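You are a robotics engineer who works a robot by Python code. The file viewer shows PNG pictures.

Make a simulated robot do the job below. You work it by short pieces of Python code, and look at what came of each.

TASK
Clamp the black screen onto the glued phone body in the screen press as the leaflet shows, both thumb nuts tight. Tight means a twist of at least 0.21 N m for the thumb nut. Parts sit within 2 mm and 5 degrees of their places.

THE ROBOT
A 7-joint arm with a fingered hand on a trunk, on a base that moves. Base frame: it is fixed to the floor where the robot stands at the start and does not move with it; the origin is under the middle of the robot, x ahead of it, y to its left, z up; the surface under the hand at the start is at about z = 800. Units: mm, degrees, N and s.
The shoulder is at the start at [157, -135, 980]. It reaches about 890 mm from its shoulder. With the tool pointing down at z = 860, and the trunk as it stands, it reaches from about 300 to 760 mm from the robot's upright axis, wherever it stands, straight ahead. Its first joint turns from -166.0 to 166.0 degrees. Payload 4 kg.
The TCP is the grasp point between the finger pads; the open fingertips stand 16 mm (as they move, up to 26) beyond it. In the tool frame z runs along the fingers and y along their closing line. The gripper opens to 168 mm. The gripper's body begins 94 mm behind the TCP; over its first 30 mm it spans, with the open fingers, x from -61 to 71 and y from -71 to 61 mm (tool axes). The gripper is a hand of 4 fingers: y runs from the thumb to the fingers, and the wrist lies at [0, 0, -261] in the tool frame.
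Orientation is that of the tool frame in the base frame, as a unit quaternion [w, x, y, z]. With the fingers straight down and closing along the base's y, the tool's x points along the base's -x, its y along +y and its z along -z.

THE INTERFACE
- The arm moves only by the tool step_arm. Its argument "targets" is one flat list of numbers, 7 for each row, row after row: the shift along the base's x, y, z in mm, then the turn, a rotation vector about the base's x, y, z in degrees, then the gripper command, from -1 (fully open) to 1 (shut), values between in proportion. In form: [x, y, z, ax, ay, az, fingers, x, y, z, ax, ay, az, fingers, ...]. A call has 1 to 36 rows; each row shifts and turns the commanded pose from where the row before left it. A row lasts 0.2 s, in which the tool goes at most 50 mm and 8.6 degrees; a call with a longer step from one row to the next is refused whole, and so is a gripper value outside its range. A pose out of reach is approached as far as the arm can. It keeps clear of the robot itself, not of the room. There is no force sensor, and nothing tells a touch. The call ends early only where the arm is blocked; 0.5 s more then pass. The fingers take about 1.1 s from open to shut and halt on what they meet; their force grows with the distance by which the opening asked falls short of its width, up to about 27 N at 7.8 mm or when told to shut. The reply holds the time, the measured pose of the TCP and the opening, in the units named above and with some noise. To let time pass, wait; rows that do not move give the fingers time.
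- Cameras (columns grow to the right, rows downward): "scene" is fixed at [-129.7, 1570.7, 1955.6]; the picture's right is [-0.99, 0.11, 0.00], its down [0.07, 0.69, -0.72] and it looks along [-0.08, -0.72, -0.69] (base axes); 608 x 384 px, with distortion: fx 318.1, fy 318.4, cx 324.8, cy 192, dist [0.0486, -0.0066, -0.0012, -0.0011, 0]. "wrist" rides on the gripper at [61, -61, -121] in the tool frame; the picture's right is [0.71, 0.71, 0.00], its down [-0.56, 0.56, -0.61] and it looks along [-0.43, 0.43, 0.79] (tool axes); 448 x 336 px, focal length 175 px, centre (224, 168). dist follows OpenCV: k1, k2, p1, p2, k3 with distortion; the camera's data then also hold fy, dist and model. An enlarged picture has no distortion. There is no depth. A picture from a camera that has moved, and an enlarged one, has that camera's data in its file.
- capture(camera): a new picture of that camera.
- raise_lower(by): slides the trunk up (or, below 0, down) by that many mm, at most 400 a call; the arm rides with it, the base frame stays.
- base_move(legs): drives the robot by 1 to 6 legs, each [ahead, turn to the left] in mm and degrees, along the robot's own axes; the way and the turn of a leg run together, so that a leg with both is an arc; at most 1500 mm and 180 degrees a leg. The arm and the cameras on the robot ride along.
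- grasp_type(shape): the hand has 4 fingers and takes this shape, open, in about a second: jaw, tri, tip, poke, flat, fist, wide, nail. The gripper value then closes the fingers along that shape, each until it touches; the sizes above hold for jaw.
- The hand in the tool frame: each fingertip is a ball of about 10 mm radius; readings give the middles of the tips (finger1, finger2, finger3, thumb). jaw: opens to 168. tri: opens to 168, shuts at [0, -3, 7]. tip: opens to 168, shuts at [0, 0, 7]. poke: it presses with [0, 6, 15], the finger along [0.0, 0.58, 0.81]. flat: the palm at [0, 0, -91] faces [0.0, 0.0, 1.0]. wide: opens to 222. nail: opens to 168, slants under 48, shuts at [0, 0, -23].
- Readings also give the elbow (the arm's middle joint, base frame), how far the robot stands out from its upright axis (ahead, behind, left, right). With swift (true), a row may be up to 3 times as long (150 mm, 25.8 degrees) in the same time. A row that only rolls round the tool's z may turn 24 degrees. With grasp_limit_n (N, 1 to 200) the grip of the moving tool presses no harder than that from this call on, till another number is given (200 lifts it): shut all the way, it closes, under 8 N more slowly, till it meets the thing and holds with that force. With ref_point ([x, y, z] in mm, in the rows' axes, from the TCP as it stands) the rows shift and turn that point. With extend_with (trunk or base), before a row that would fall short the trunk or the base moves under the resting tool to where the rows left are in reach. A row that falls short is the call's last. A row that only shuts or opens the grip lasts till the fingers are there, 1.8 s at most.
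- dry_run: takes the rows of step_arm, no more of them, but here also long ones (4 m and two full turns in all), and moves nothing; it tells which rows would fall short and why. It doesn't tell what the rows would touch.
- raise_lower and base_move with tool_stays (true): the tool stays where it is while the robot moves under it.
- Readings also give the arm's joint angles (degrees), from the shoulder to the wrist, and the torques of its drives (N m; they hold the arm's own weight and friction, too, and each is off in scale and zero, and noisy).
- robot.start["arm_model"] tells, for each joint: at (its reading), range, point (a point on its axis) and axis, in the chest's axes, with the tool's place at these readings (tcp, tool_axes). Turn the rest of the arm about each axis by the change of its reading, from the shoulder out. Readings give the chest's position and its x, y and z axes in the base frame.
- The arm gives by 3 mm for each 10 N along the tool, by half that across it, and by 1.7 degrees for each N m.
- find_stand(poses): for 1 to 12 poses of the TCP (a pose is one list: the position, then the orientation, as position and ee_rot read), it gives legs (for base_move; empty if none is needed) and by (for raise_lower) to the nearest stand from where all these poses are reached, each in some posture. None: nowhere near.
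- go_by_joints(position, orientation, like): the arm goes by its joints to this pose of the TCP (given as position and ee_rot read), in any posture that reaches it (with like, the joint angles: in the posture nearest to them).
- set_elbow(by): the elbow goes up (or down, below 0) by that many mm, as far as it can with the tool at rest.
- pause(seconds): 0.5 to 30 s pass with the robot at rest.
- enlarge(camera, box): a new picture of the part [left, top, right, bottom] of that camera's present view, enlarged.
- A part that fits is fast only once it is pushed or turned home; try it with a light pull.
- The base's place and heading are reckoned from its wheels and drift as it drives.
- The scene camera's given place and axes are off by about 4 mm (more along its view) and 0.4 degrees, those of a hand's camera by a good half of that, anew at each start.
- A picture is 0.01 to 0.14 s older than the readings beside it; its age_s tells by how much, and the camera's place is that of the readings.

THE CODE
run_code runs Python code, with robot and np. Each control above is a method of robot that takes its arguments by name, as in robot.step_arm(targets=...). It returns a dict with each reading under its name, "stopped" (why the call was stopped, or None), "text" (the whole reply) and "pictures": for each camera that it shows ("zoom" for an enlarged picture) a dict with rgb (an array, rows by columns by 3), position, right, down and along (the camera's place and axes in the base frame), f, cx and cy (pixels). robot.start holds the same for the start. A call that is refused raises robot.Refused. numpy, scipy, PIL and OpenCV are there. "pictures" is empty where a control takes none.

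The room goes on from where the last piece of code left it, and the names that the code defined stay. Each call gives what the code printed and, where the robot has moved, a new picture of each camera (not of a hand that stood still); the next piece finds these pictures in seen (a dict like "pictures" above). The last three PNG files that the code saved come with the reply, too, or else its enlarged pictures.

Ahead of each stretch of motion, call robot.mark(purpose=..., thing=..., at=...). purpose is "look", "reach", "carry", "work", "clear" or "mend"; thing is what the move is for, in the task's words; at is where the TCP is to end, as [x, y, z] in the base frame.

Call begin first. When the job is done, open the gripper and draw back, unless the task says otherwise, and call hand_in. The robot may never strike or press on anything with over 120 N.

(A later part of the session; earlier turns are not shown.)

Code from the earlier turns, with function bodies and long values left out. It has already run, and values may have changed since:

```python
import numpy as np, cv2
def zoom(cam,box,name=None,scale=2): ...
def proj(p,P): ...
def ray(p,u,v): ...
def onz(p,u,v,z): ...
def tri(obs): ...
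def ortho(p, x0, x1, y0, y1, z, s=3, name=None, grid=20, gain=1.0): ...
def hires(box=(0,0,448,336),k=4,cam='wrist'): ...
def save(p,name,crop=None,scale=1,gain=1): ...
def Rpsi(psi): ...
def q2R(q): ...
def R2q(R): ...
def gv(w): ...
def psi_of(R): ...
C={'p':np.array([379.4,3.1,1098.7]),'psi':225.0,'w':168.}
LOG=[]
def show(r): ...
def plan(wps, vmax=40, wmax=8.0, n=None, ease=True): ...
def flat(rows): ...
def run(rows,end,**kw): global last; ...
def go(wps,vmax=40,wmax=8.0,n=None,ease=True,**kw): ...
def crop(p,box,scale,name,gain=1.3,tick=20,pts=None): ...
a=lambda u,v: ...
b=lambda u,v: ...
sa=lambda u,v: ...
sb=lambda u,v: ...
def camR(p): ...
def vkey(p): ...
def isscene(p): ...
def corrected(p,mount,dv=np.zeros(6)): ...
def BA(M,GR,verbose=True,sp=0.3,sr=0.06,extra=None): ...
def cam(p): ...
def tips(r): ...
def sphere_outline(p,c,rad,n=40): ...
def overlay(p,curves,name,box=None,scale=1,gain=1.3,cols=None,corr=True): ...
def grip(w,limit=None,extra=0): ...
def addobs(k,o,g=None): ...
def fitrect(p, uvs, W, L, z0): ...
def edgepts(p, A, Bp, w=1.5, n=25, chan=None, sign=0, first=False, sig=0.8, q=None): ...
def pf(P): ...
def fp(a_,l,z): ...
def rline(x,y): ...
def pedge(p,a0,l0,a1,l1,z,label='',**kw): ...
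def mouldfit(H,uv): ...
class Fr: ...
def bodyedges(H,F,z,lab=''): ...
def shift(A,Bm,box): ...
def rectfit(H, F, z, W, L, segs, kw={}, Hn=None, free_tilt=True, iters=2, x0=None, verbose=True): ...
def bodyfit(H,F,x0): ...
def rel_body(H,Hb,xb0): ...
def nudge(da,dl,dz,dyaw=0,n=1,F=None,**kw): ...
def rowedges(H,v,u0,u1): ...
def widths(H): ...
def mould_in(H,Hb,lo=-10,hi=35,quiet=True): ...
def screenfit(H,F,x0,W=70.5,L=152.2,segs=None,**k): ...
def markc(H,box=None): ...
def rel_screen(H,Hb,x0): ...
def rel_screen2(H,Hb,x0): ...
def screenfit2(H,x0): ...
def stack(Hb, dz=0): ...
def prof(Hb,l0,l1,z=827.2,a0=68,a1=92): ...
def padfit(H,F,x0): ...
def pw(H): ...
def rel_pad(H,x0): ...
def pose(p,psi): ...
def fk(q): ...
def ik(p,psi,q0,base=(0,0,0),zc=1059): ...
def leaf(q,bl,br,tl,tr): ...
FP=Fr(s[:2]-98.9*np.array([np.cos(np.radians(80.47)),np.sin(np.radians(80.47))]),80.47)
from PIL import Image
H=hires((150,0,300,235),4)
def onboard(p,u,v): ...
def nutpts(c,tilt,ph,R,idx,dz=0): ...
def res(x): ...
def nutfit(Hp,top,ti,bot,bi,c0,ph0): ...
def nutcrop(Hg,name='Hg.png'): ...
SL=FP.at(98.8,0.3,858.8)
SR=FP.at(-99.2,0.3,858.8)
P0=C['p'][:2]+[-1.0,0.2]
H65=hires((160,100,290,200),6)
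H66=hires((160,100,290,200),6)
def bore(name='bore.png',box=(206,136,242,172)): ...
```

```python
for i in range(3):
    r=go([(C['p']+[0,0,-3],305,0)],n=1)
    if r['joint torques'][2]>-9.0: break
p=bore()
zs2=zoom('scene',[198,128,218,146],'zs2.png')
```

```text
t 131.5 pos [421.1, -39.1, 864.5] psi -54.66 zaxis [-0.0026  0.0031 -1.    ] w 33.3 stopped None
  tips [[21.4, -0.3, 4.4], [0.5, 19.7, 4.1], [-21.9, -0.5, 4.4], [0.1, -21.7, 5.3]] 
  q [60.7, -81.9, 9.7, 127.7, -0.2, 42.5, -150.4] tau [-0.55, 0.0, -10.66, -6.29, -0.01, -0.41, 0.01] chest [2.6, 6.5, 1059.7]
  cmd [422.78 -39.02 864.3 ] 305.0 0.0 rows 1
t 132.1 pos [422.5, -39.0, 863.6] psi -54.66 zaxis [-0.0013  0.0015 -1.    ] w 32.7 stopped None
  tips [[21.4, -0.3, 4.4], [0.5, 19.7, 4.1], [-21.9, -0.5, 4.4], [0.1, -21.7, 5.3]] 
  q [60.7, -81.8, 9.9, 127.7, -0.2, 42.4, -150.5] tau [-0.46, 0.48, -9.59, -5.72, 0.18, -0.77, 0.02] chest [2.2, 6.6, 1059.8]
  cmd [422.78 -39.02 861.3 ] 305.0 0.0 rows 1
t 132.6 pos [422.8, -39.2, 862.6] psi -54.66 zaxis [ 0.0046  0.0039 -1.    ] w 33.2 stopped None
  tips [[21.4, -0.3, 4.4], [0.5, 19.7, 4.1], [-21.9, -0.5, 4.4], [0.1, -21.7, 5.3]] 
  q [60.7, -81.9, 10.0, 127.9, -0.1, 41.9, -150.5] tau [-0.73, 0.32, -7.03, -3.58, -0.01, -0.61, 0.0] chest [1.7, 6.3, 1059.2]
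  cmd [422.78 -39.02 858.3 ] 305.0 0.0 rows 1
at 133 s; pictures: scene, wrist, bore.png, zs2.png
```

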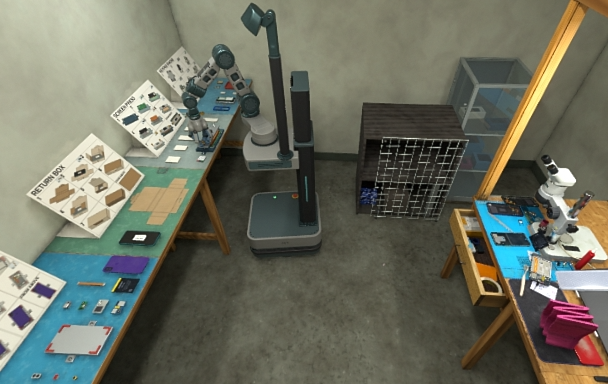

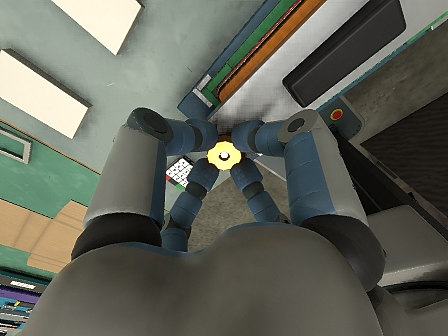

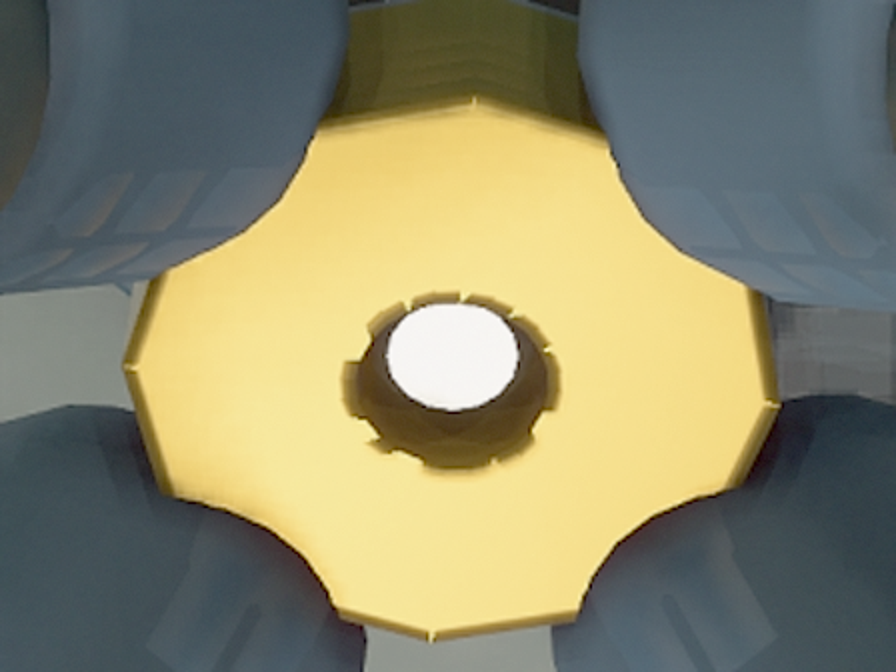

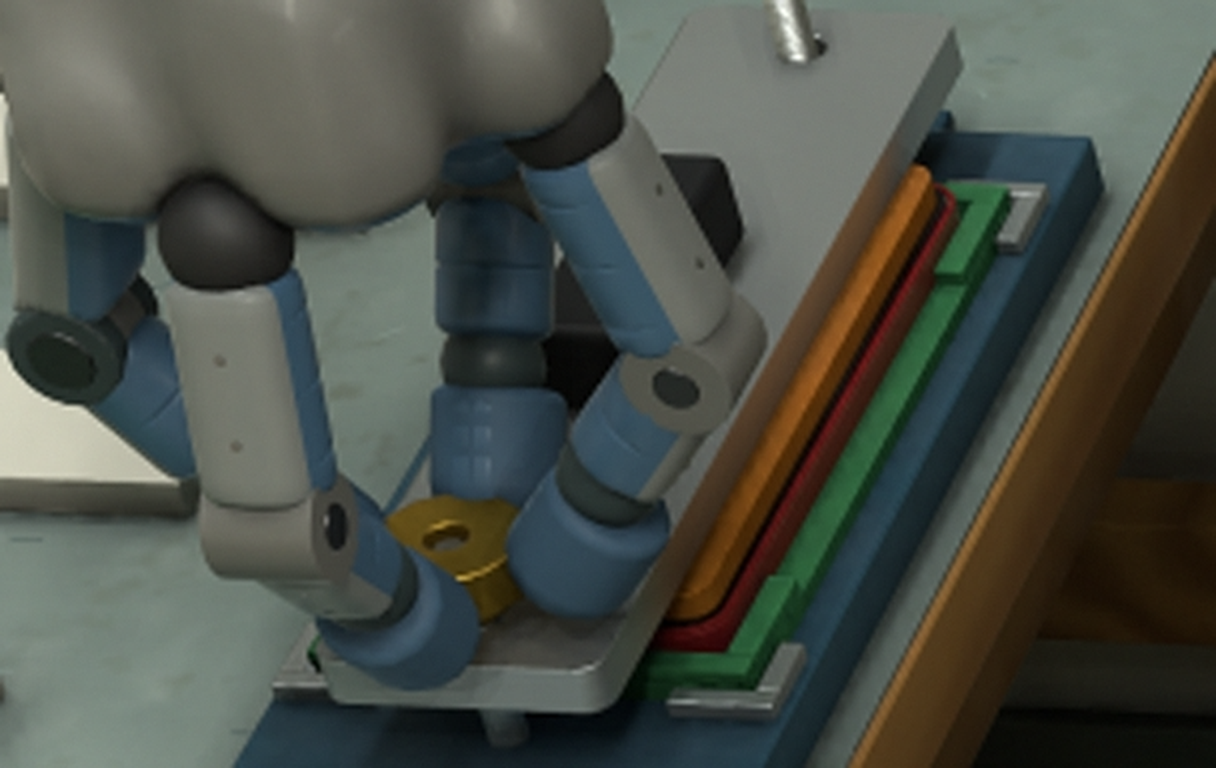

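```python
def roll(deg,step=22,w=None,**kw):
    w=C['w'] if w is None else w
    N=int(np.ceil(abs(deg)/step+0.8)) if abs(deg)>step else 1
    v=np.ones(N)
    if N>=3: v[0]=.6; v[-1]=.6
    d=v/v.sum()*deg
    rows=[[0,0,0,0,0,x,gv(w)] for x in d]
    return run(rows,np.r_[C['p'],C['psi']+deg,w],**kw)
r=roll(-160,step=18)
p=bore()
zs2=zoom('scene',[198,128,218,146],'zs2.png')
```

```text
t 135.0 pos [423.9, -38.1, 861.7] psi 145.14 zaxis [ 0.0026  0.0031 -1.    ] w 33.4 stopped None
  tips [[21.4, -0.3, 4.4], [0.5, 19.7, 4.1], [-21.9, -0.5, 4.4], [0.1, -21.7, 5.3]] 
  q [59.2, -80.1, 9.4, 128.4, -0.3, 42.1, 9.6] tau [0.28, 0.68, -7.32, -3.07, 0.03, 0.33, 0.02] chest [1.9, 7.4, 1058.2]
  cmd [422.78 -39.02 858.3 ] 145.0 0.0 rows 10
at 135 s; pictures: scene, wrist, bore.png, zs2.png
```

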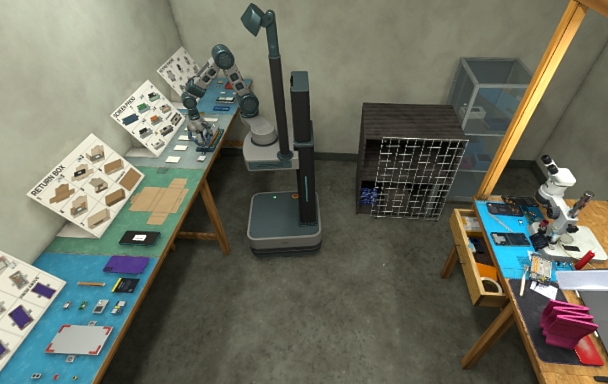

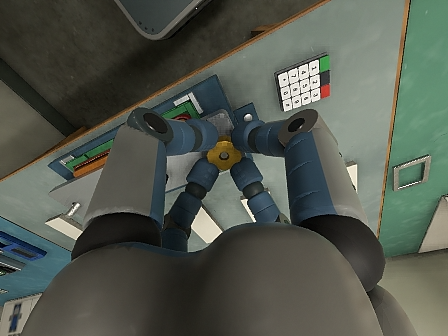

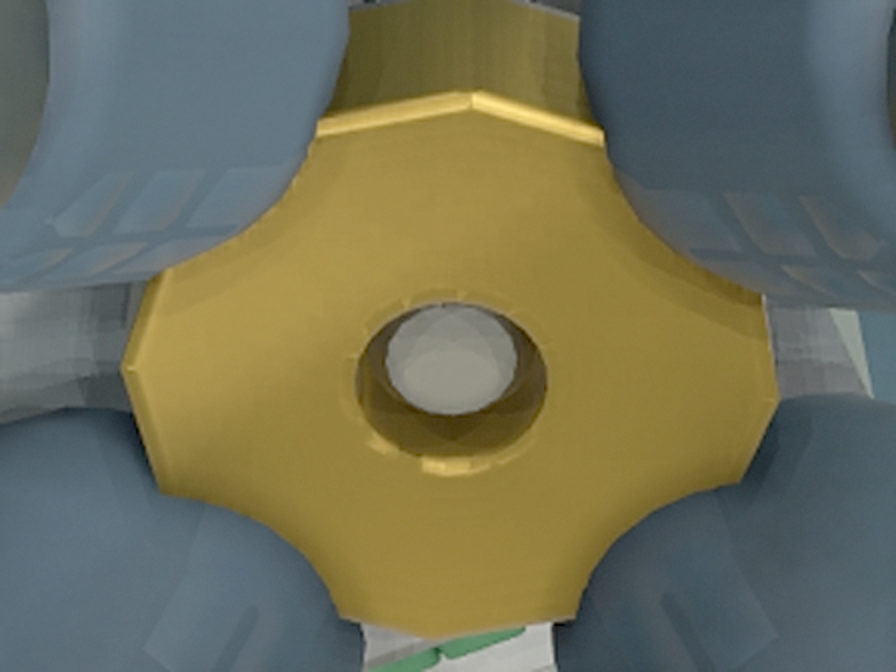

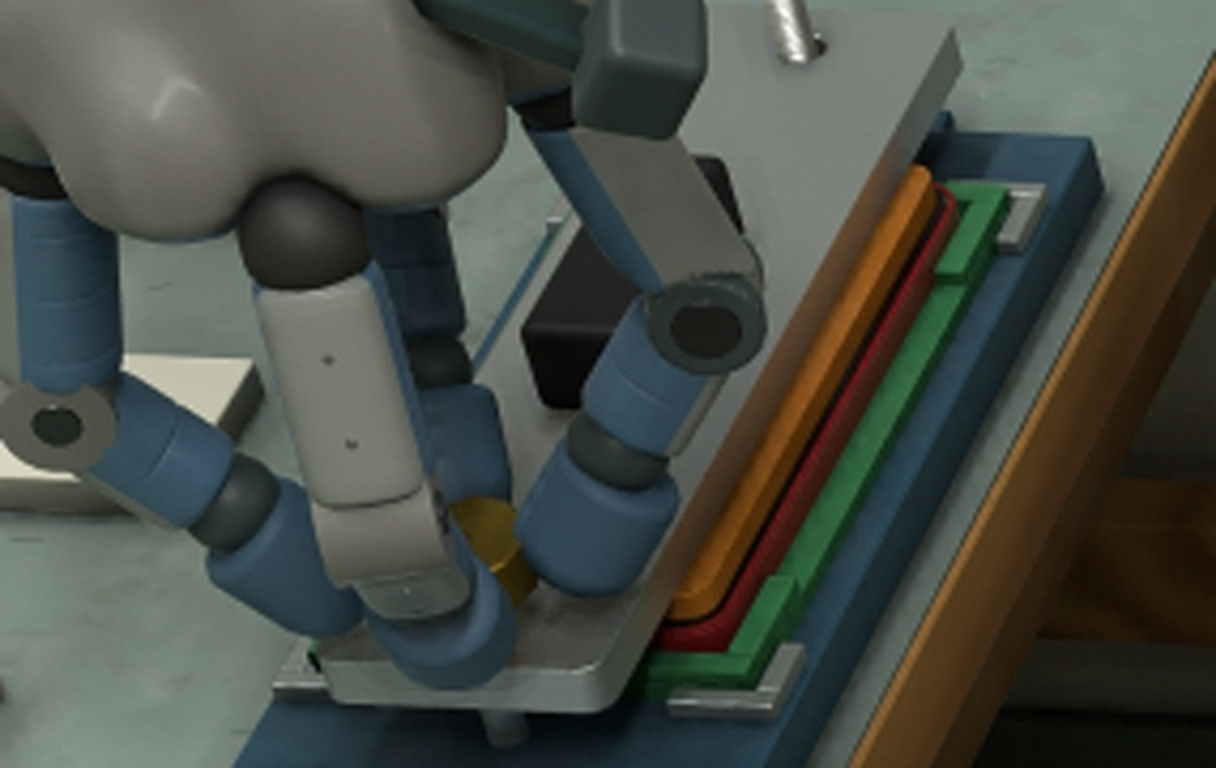

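```python
def rollrows(deg,w,step=23.5):
    N=int(np.ceil(abs(deg)/step+0.8))
    v=np.ones(N)
    if N>=3: v[0]=.6; v[-1]=.6
    return [[0,0,0,0,0,x,gv(w)] for x in v/v.sum()*deg]
def cycle(back,fwd,z,xy=None,wo=44,limit=9,step=23.5):
    d=np.r_[(np.array(xy)-C['p'][:2]) if xy is not None else [0,0], z-C['p'][2]]
    rows=[[0,0,0,0,0,0,gv(wo)]]
    if np.linalg.norm(d)>1e-6:
        rows+=[[d[0],d[1],d[2],0,0,8,gv(wo)]]+rollrows(back-8,wo)
    else: rows+=rollrows(back,wo)
    rows+=[[0,0,0,0,0,0,gv(0)]]+rollrows(-fwd,0,step)
    return run(rows,np.r_[C['p']+d,C['psi']+back-fwd,0],grasp_limit_n=limit)
r=roll(-150,step=23.5)
p=bore('bore1.png')
r=cycle(320,320,861.5,xy=(423.1,-38.8))
p=bore('bore2.png')
zs2=zoom('scene',[198,128,218,146],'zs2.png')
```

```text
t 137.3 pos [423.0, -39.7, 861.1] psi -4.80 zaxis [ 0.0008  0.0018 -1.    ] w 33.4 stopped None
  tips [[21.4, -0.3, 4.4], [0.5, 19.7, 4.1], [-21.9, -0.5, 4.4], [0.1, -21.7, 5.3]] 
  q [54.4, -74.8, 7.3, 131.9, 0.0, 40.8, 158.8] tau [-1.63, -0.09, -7.41, -4.52, -0.64, -0.65, 0.08] chest [1.8, 6.4, 1060.6]
  cmd [422.78 -39.02 858.3 ] -5.0 0.0 rows 8
t 146.0 pos [423.4, -38.1, 860.5] psi -5.05 zaxis [-0.0036  0.0017 -1.    ] w 24.2 stopped None
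  tips [[21.0, -0.1, 6.0], [-0.1, 21.7, 5.7], [-20.6, 0.6, 5.9], [-0.5, -21.3, 6.5]] 
  q [54.6, -75.0, 7.4, 131.8, -0.3, 40.9, 159.0] tau [-0.49, 0.37, -11.34, -6.77, 0.05, -0.18, 0.11] chest [3.0, 7.2, 1059.7]
  cmd [423.1 -38.8 861.5] -5.0 0.0 rows 33
at 146 s; pictures: scene, wrist, bore1.png, bore2.png, zs2.png
```

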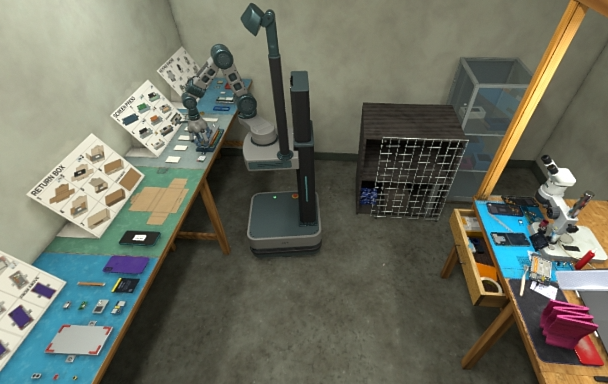

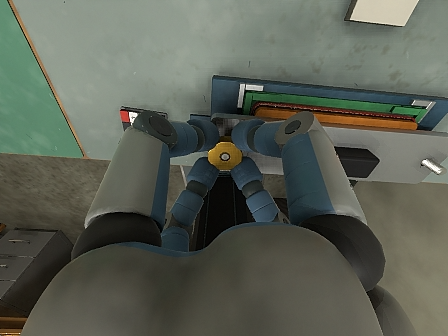

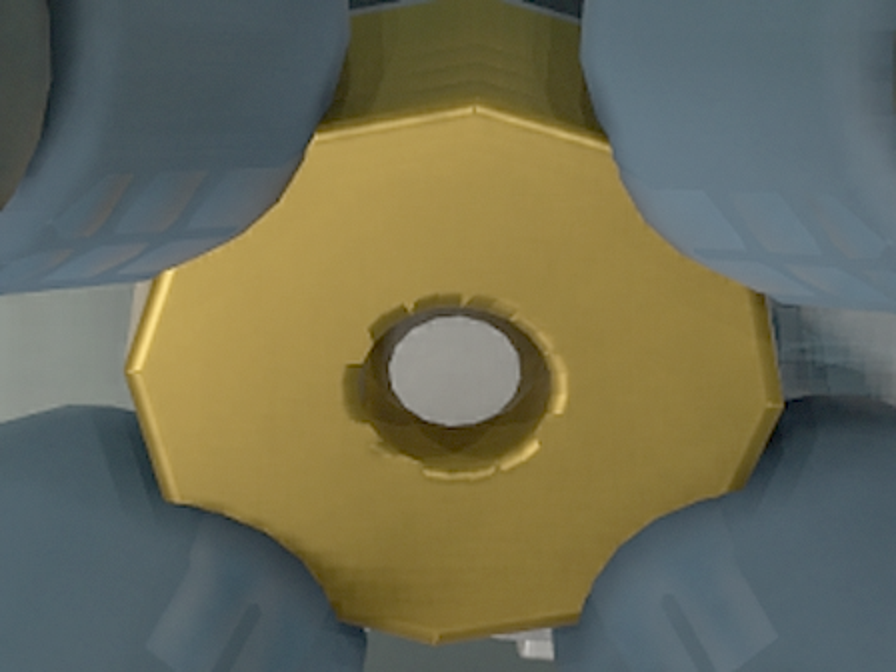

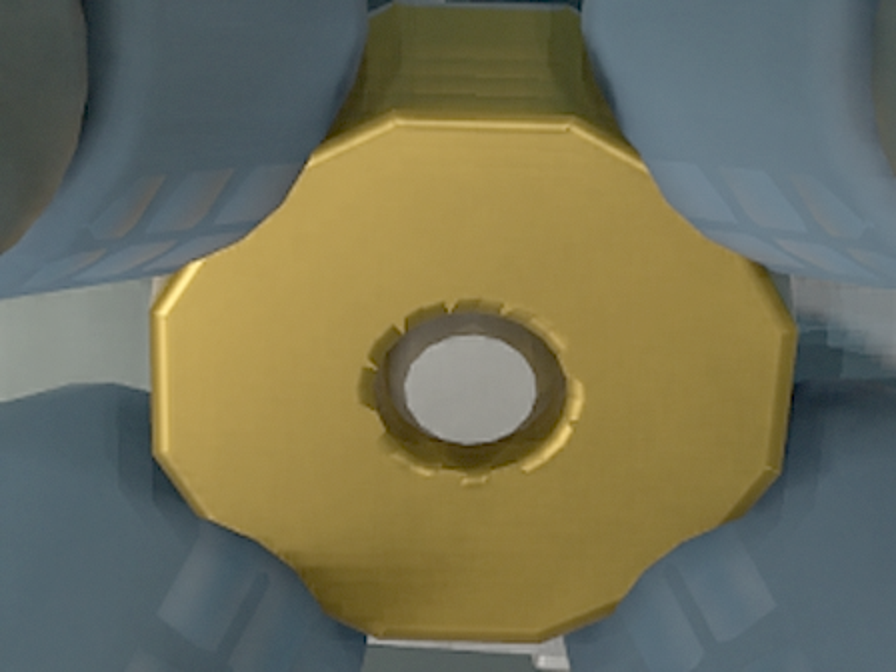

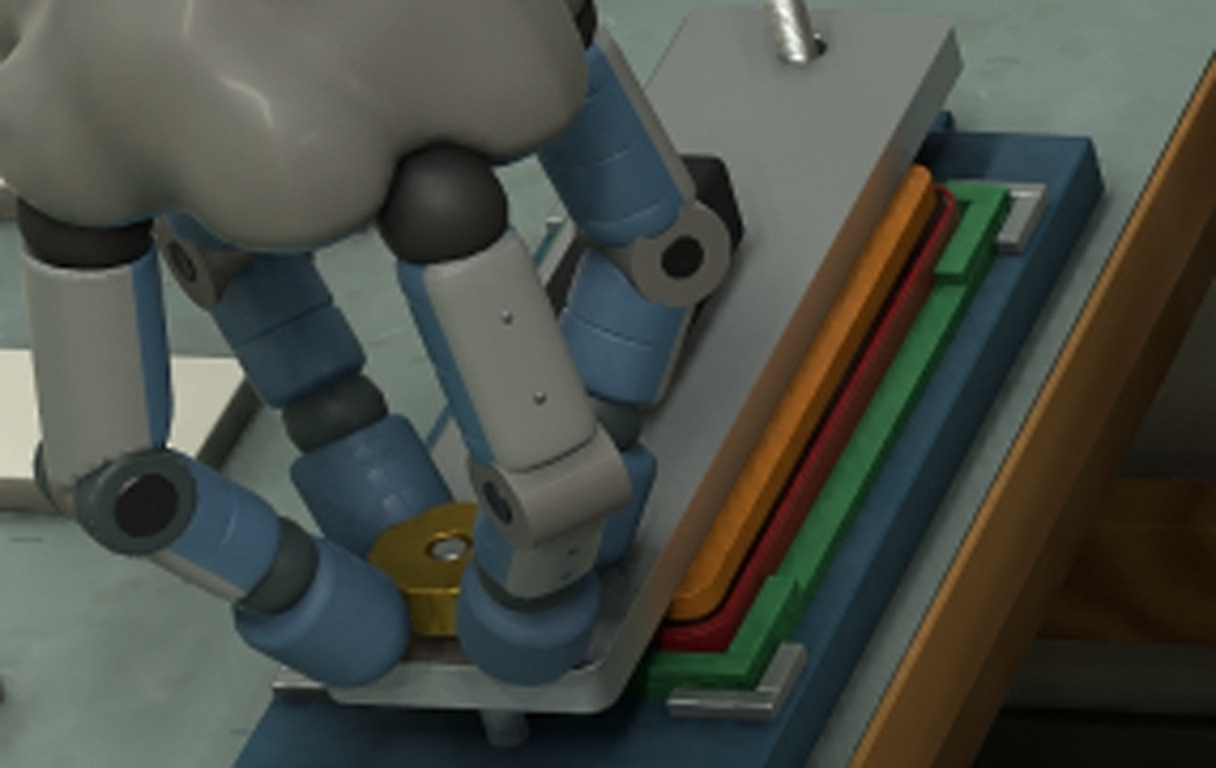

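```python
for i,z in enumerate((861.0,860.0,859.3)):
    r=cycle(322,322,z)
    if r['stopped']: break
p=bore('bore2.png')
H68=hires((0,0,448,336),3); Image.fromarray(H68['rgb']).save('H68.png')
zs2=zoom('scene',[195,120,225,150],'zs2.png')
```

```text
t 154.8 pos [423.2, -40.2, 858.8] psi -5.16 zaxis [ 0.0007  0.0063 -1.    ] w 22.5 stopped None
  tips [[20.4, -0.1, 7.0], [-0.1, 21.7, 5.7], [-20.6, 0.6, 5.9], [0.2, -20.8, 6.8]] 
  q [55.4, -75.9, 7.8, 131.7, -0.2, 40.2, 159.2] tau [-0.62, -0.1, -11.02, -5.46, -0.3, 0.48, 0.01] chest [4.3, 6.7, 1060.2]
  cmd [423.1 -38.8 861. ] -5.0 0.0 rows 33
t 163.9 pos [423.0, -40.3, 858.5] psi -5.57 zaxis [ 0.0054 -0.0026 -1.    ] w 23.9 stopped None
  tips [[20.4, -0.1, 7.0], [-0.1, 21.7, 5.7], [-20.6, 0.6, 5.9], [0.1, -21.0, 6.0]] 
  q [57.2, -78.3, 8.8, 130.4, 0.3, 40.5, 160.1] tau [-1.21, -0.39, -9.62, -4.17, -0.78, 0.33, 0.03] chest [3.9, 6.6, 1060.1]
  cmd [423.1 -38.8 860. ] -5.0 0.0 rows 33
t 167.1 pos [402.9, -41.3, 860.6] psi 120.77 zaxis [-0.024   0.0016 -0.9997] w 49.3 stopped stopped in row 10: the arm was blocked; the commanded pose is now the measured one
  tips [[33.0, 0.3, 6.3], [-0.3, 43.8, 8.7], [-31.0, -0.2, 6.4], [-0.1, -33.6, 6.9]] 
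  q [60.4, -82.0, 7.8, 131.2, -0.7, 42.2, 34.7] tau [0.31, -0.74, -6.69, -0.58, -0.58, 1.95, 0.13] chest [2.5, 7.7, 1058.5]
  cmd [423.1 -38.8 859.3] -5.0 0.0 rows 33
at 167 s; pictures: scene, wrist, bore2.png, H68.png, zs2.png
```

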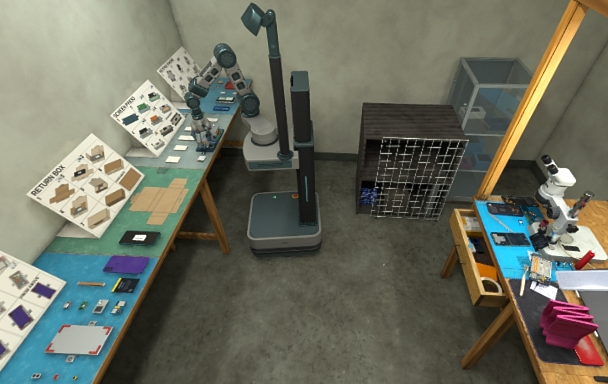

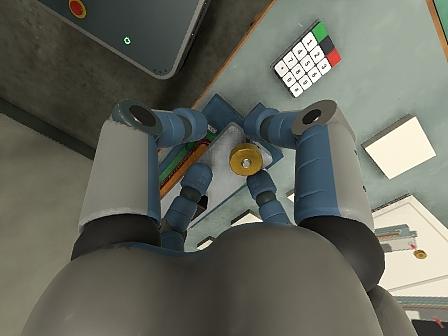

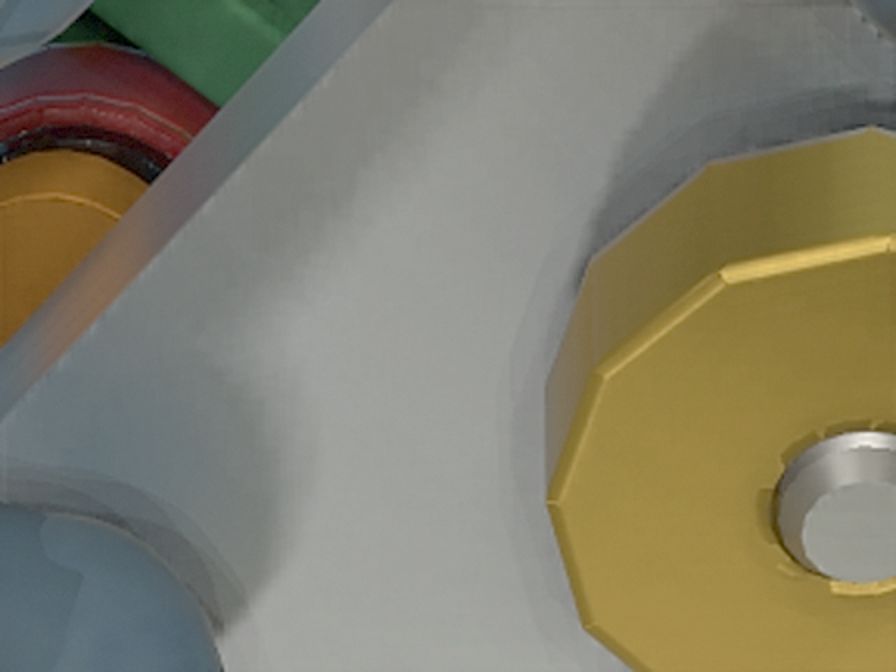

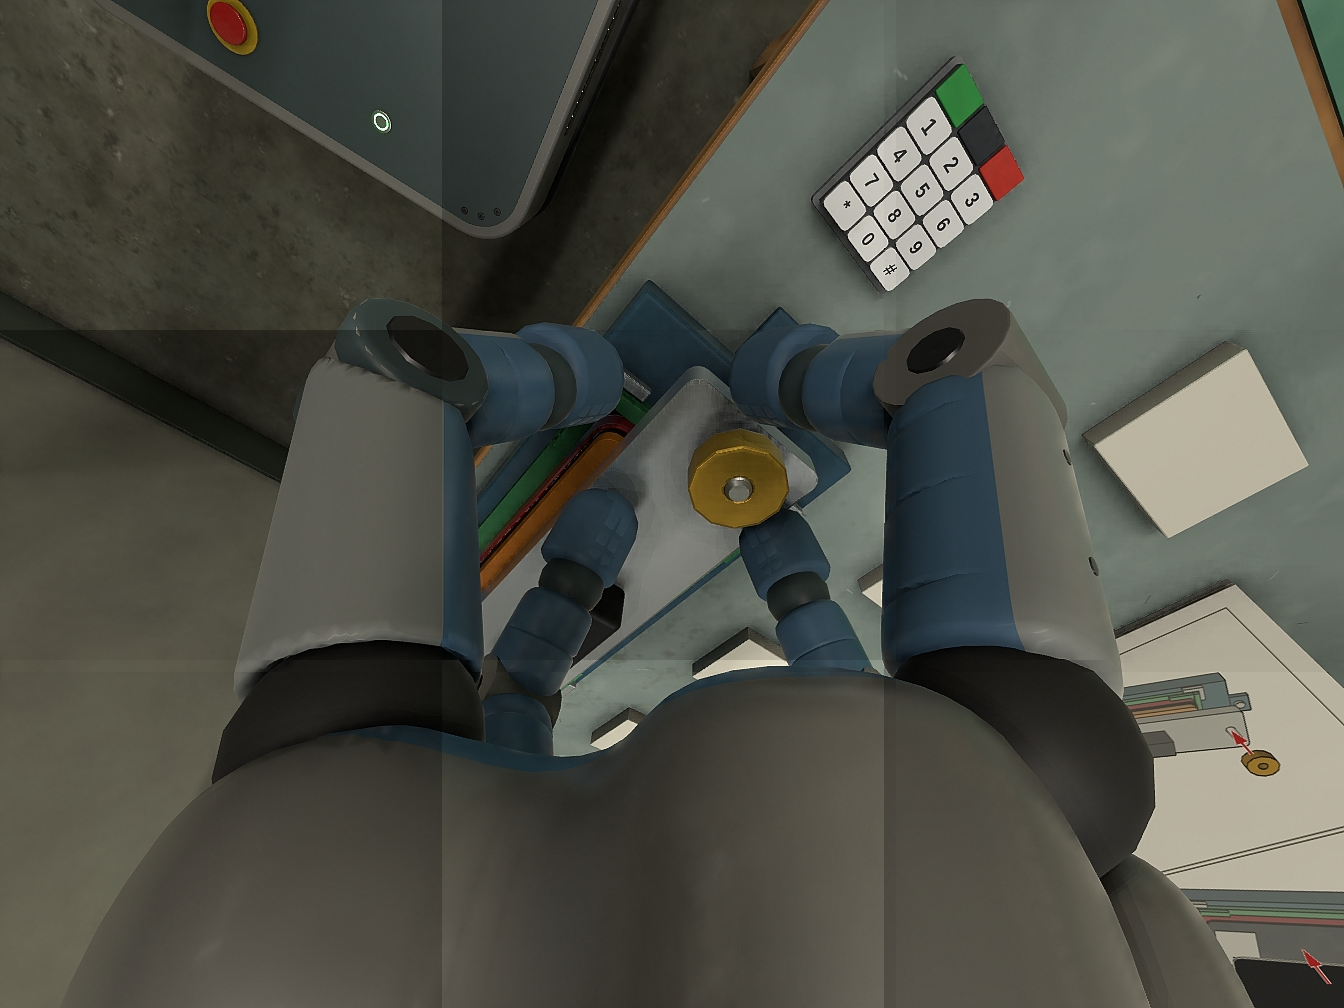

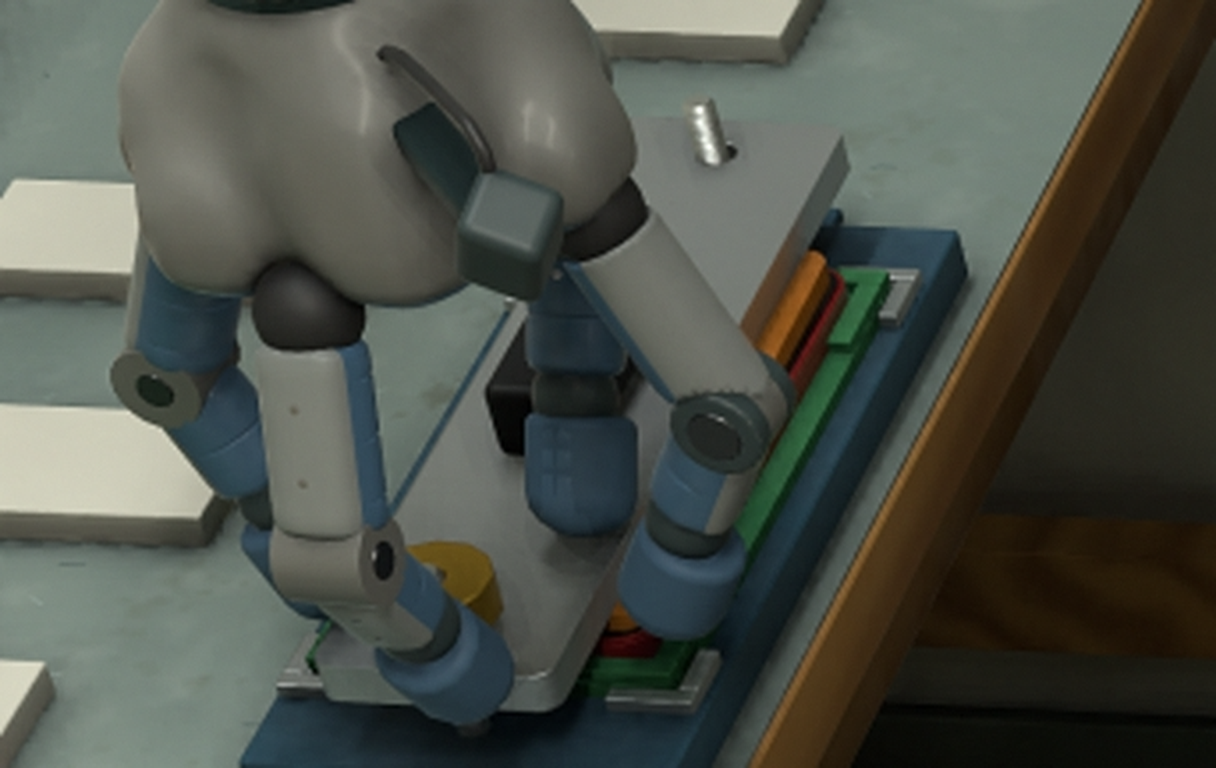

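```python
print(r['text'])
print({k:v for k,v in r.items() if k not in('pictures','text')})
z1=zoom('scene',[170,20,330,200],'z69a.png')
z2=zoom('scene',[200,122,224,146],'z69b.png')
for l in LOG[-6:]: print(l[1]['joint angles'],l[1].get('elbow'),l[1]['chest position'])
```

```text
time: 167.1
position: [402.9, -41.3, 860.6]
ee_rot: [-0.008, 0.789, 0.614, -0.009]
width: 49.3
shape: jaw
fingertips: [[33.0, 0.3, 6.3], [-0.3, 43.8, 8.7], [-31.0, -0.2, 6.4], [-0.1, -33.6, 6.9]]
joint angles: [60.4, -82.0, 7.8, 131.2, -0.7, 42.2, 34.7]
joint torques: [0.31, -0.74, -6.69, -0.58, -0.58, 1.95, 0.13]
elbow: [205.6, -115.6, 1314.0]
joints allow a turn about the tool's z of: [140.0, -200.0]
trunk travel left (down, up): [-544.0, 46.0]
robot x, y, heading: [4.0, 5.1, -1.3]
stands out: [487.0, 255.0, 267.0, 267.0]
chest position: [2.5, 7.7, 1058.5]
chest axes: [[0.9997, -0.025, -0.0006], [0.025, 0.9997, 0.0004], [0.0006, -0.0005, 1.0]]
stopped in row 10: the arm was blocked; the commanded pose is now the measured one
{'stopped': 'stopped in row 10: the arm was blocked; the commanded pose is now the measured one', 'time': 167.1, 'position': [402.9, -41.3, 860.6], 'ee_rot': [-0.008, 0.789, 0.614, -0.009], 'width': 49.3, 'shape': 'jaw', 'fingertips': [[33.0, 0.3, 6.3], [-0.3, 43.8, 8.7], [-31.0, -0.2, 6.4], [-0.1, -33.6, 6.9]], 'joint angles': [60.4, -82.0, 7.8, 131.2, -0.7, 42.2, 34.7], 'joint torques': [0.31, -0.74, -6.69, -0.58, -0.58, 1.95, 0.13], 'elbow': [205.6, -115.6, 1314.0], "joints allow a turn about the tool's z of": [140.0, -200.0], 'trunk travel left (down, up)': [-544.0, 46.0], 'robot x, y, heading': [4.0, 5.1, -1.3], 'stands out': [487.0, 255.0, 267.0, 267.0], 'chest position': [2.5, 7.7, 1058.5], 'chest axes': [[0.9997, -0.025, -0.0006], [0.025, 0.9997, 0.0004], [0.0006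, -0.0005, 1.0]], 'stopped in row 10': 'the arm was blocked; the commanded pose is now the measured one'}
[59.2, -80.1, 9.4, 128.4, -0.3, 42.1, 9.6] [217.0, -114.8, 1314.2] [1.9, 7.4, 1058.2]
[54.4, -74.8, 7.3, 131.9, 0.0, 40.8, 158.8] [222.9, -107.7, 1316.5] [1.8, 6.4, 1060.6]
[54.6, -75.0, 7.4, 131.8, -0.3, 40.9, 159.0] [221.0, -109.1, 1314.4] [3.0, 7.2, 1059.7]
[55.4, -75.9, 7.8, 131.7, -0.2, 40.2, 159.2] [221.5, -110.0, 1315.8] [4.3, 6.7, 1060.2]
[57.2, -78.3, 8.8, 130.4, 0.3, 40.5, 160.1] [219.1, -108.4, 1314.7] [3.9, 6.6, 1060.1]
[60.4, -82.0, 7.8, 131.2, -0.7, 42.2, 34.7] [205.6, -115.6, 1314.0] [2.5, 7.7, 1058.5]
at 167 s; pictures: z69a.png, z69b.png
```

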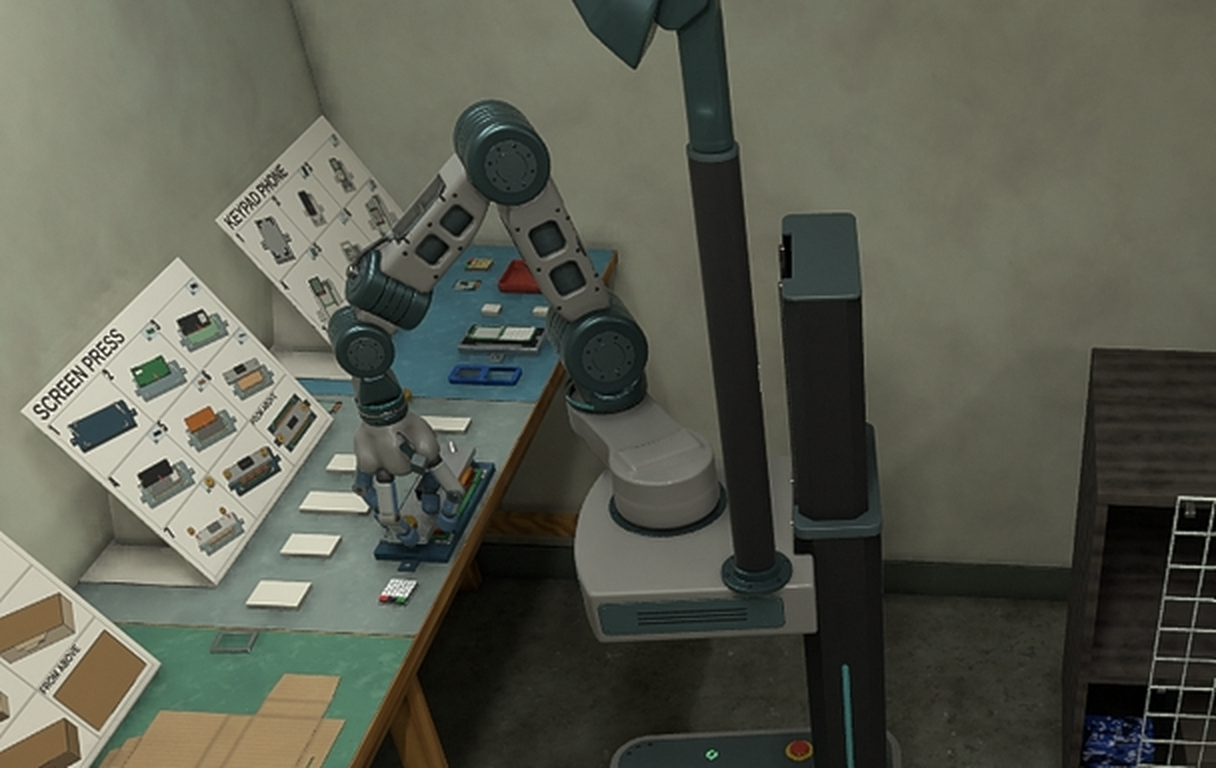

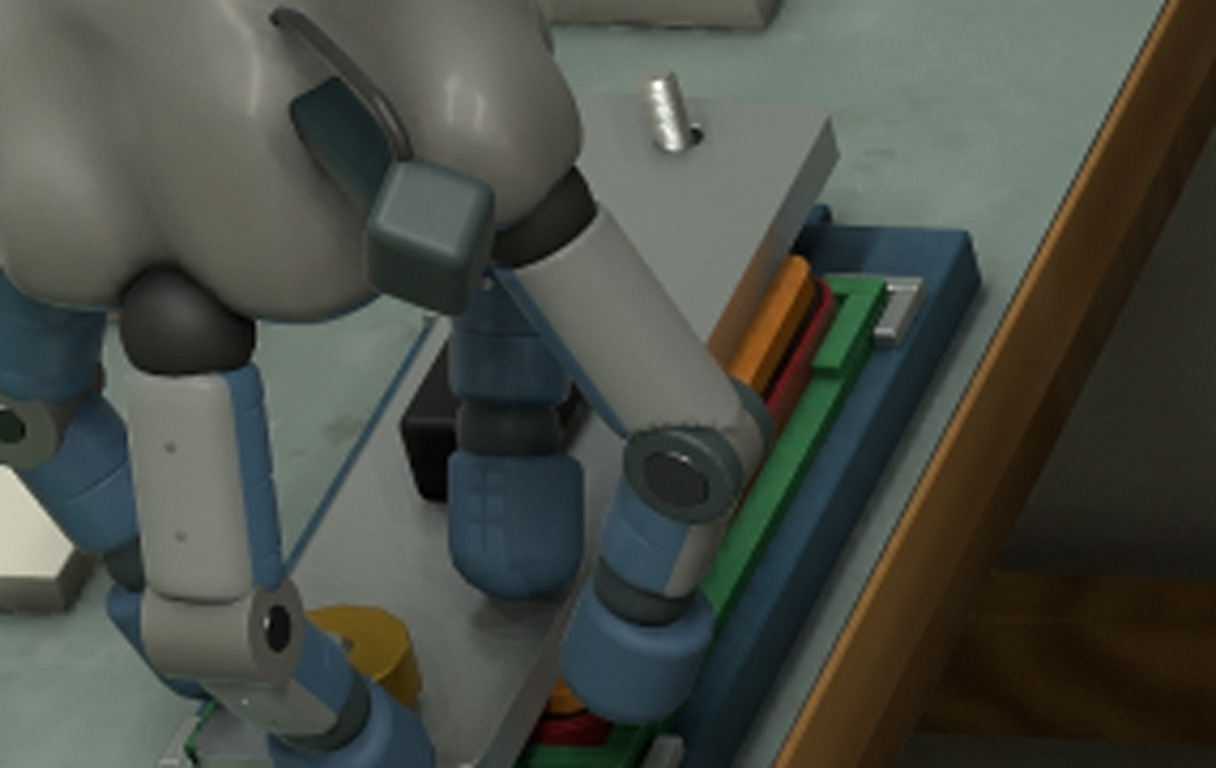

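```python
Rt=q2R(r['ee_rot']); Pt=np.array(r['position'])
try:
    X=tri([(cam(H68),428,348),(cam(z2),678/2,478/2)])
except Exception as e:
    print(e); X=None
print(X)
def tri2(obs):
    A=np.zeros((3,3));b=np.zeros(3); rs=[]
    for p,u,v in obs:
        o,d=ray(cam(p),u,v); d=d/np.linalg.norm(d); M=np.eye(3)-np.outer(d,d); A+=M; b+=M@o; rs.append((o,M))
    X=np.linalg.solve(A,b); return X,[np.linalg.norm(M@(X-o)) for o,M in rs]
X,e=tri2([(H68,428,348),(z2,678/2,478/2)]); print(X,e,(X-Pt)@Rt)
print('tips',np.round(tips(r),1),np.round(FP.to(tips(r)),1))
for P in tips(r): print(np.round(proj(cam(z2),P)*2),np.round(proj(cam(H68),P)))
for nm,P in dict(SL=SL,SR=SR,blk1=FP.at(30.5,10,859),blk2=FP.at(30.5,-12,859),barRR=FP.at(-114,-29,840)).items(): print(nm,np.round(proj(cam(z2),P)*2),np.round(proj(cam(H68),P)))
Hb=hires((150,110,290,240),6); Image.fromarray((255*(Hb['rgb']/255.)**0.7).astype(np.uint8)).resize((1260,1170),Image.LANCZOS).save('Hb.png')
```

```text
(array([344.07807959, -15.98508466, 904.94172743]), [np.float64(0.380413174621247), np.float64(0.3804131746212881)])
[344.07807959 -15.98508466 904.94172743] [np.float64(0.38041317462124435), np.float64(0.38041317462129515)] [  9.89903005 -64.27105105 -42.87532218]
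tips [[411.1  -9.4 854.2]
 [445.1 -52.3 850.9]
 [394.9 -71.3 854.3]
 [370.1 -33.1 854.5]] [[126.3 -16.9]
 [ 89.5  23.6]
 [ 62.5 -22.7]
 [ 96.1 -53.4]]
[372. 746.] [763. 387.]
[233. 638.] [765. 537.]
[512. 550.] [602. 518.]
[613. 658.] [582. 383.]
SL [325. 637.] [737. 496.]
SR [653.  69.] [436. 751.]
blk1 [395. 429.] [621. 625.]
blk2 [506. 433.] [570. 597.]
barRR [837. 114.] [382. 704.]
at 167 s; pictures: Hb.png
```

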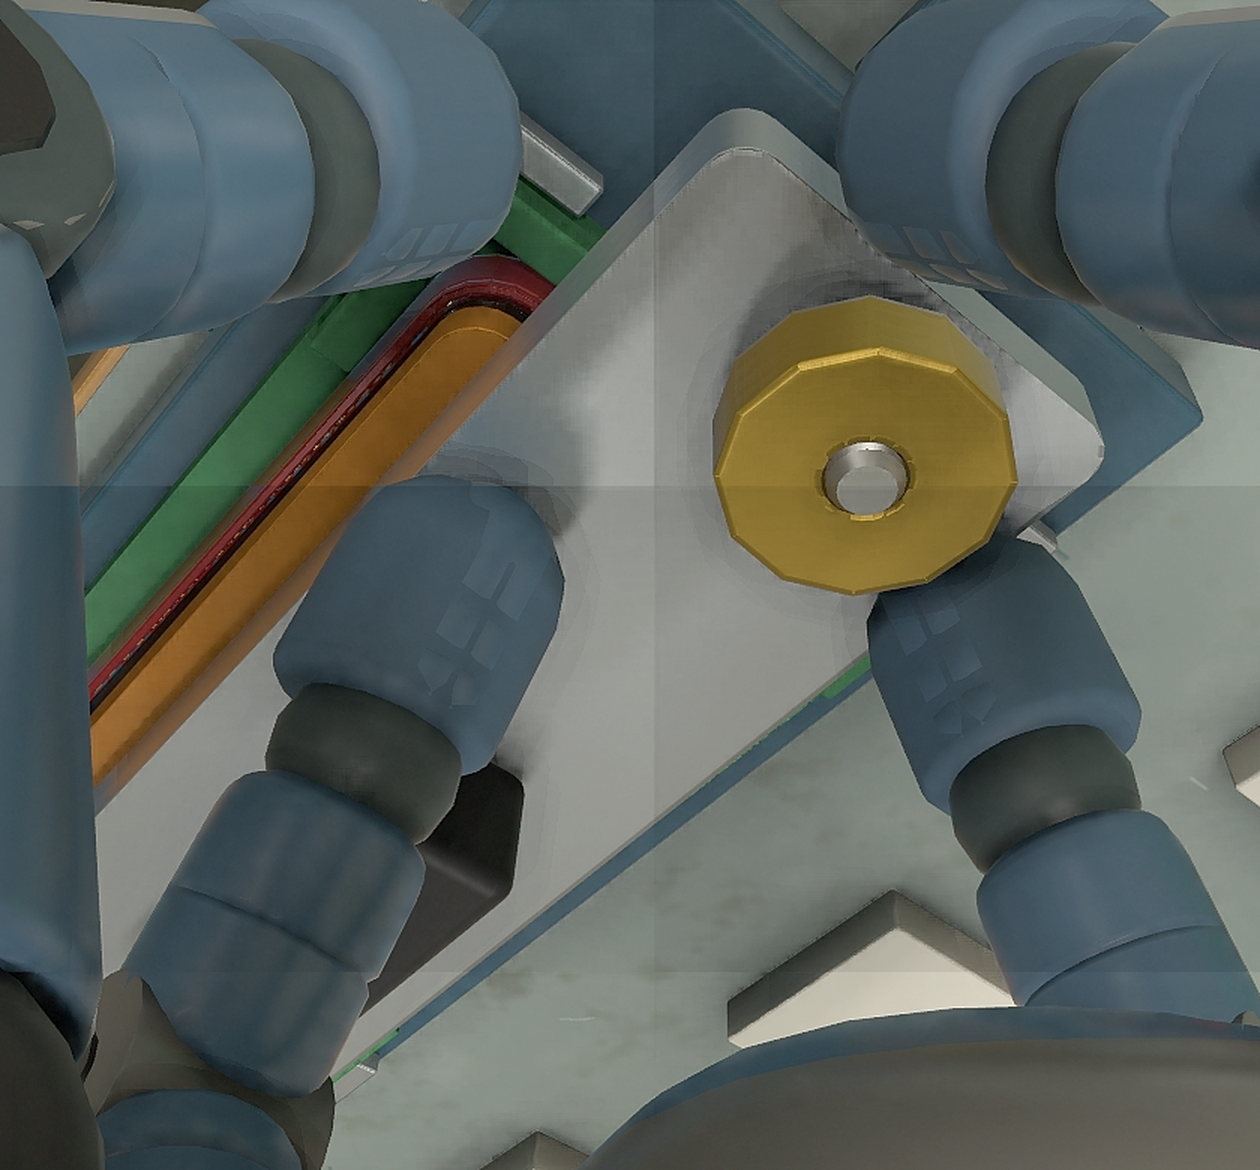

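```python
def cropk(Hh,box,k,name,g=0.7):
    im=Image.fromarray(Hh['rgb']).crop(box); im=im.resize((im.width*k,im.height*k),Image.BICUBIC)
    Image.fromarray((255*(np.array(im)/255.)**g).astype(np.uint8)).save(name)
print(H['rgb'].shape,cam(H)['position'],FP.to(cam(H)['position']))
cropk(H,(265,840,335,930),10,'c1.png'); cropk(H,(265,0,365,100),9,'c2.png')
cropk(Hb,(520,240,640,400),7,'c3.png')
```

```text
(940, 600, 3) [419.32932538 -48.80082603 979.40471827] [88.7433987  -2.32172842]
at 167 s; pictures: c1.png, c2.png, c3.png
```

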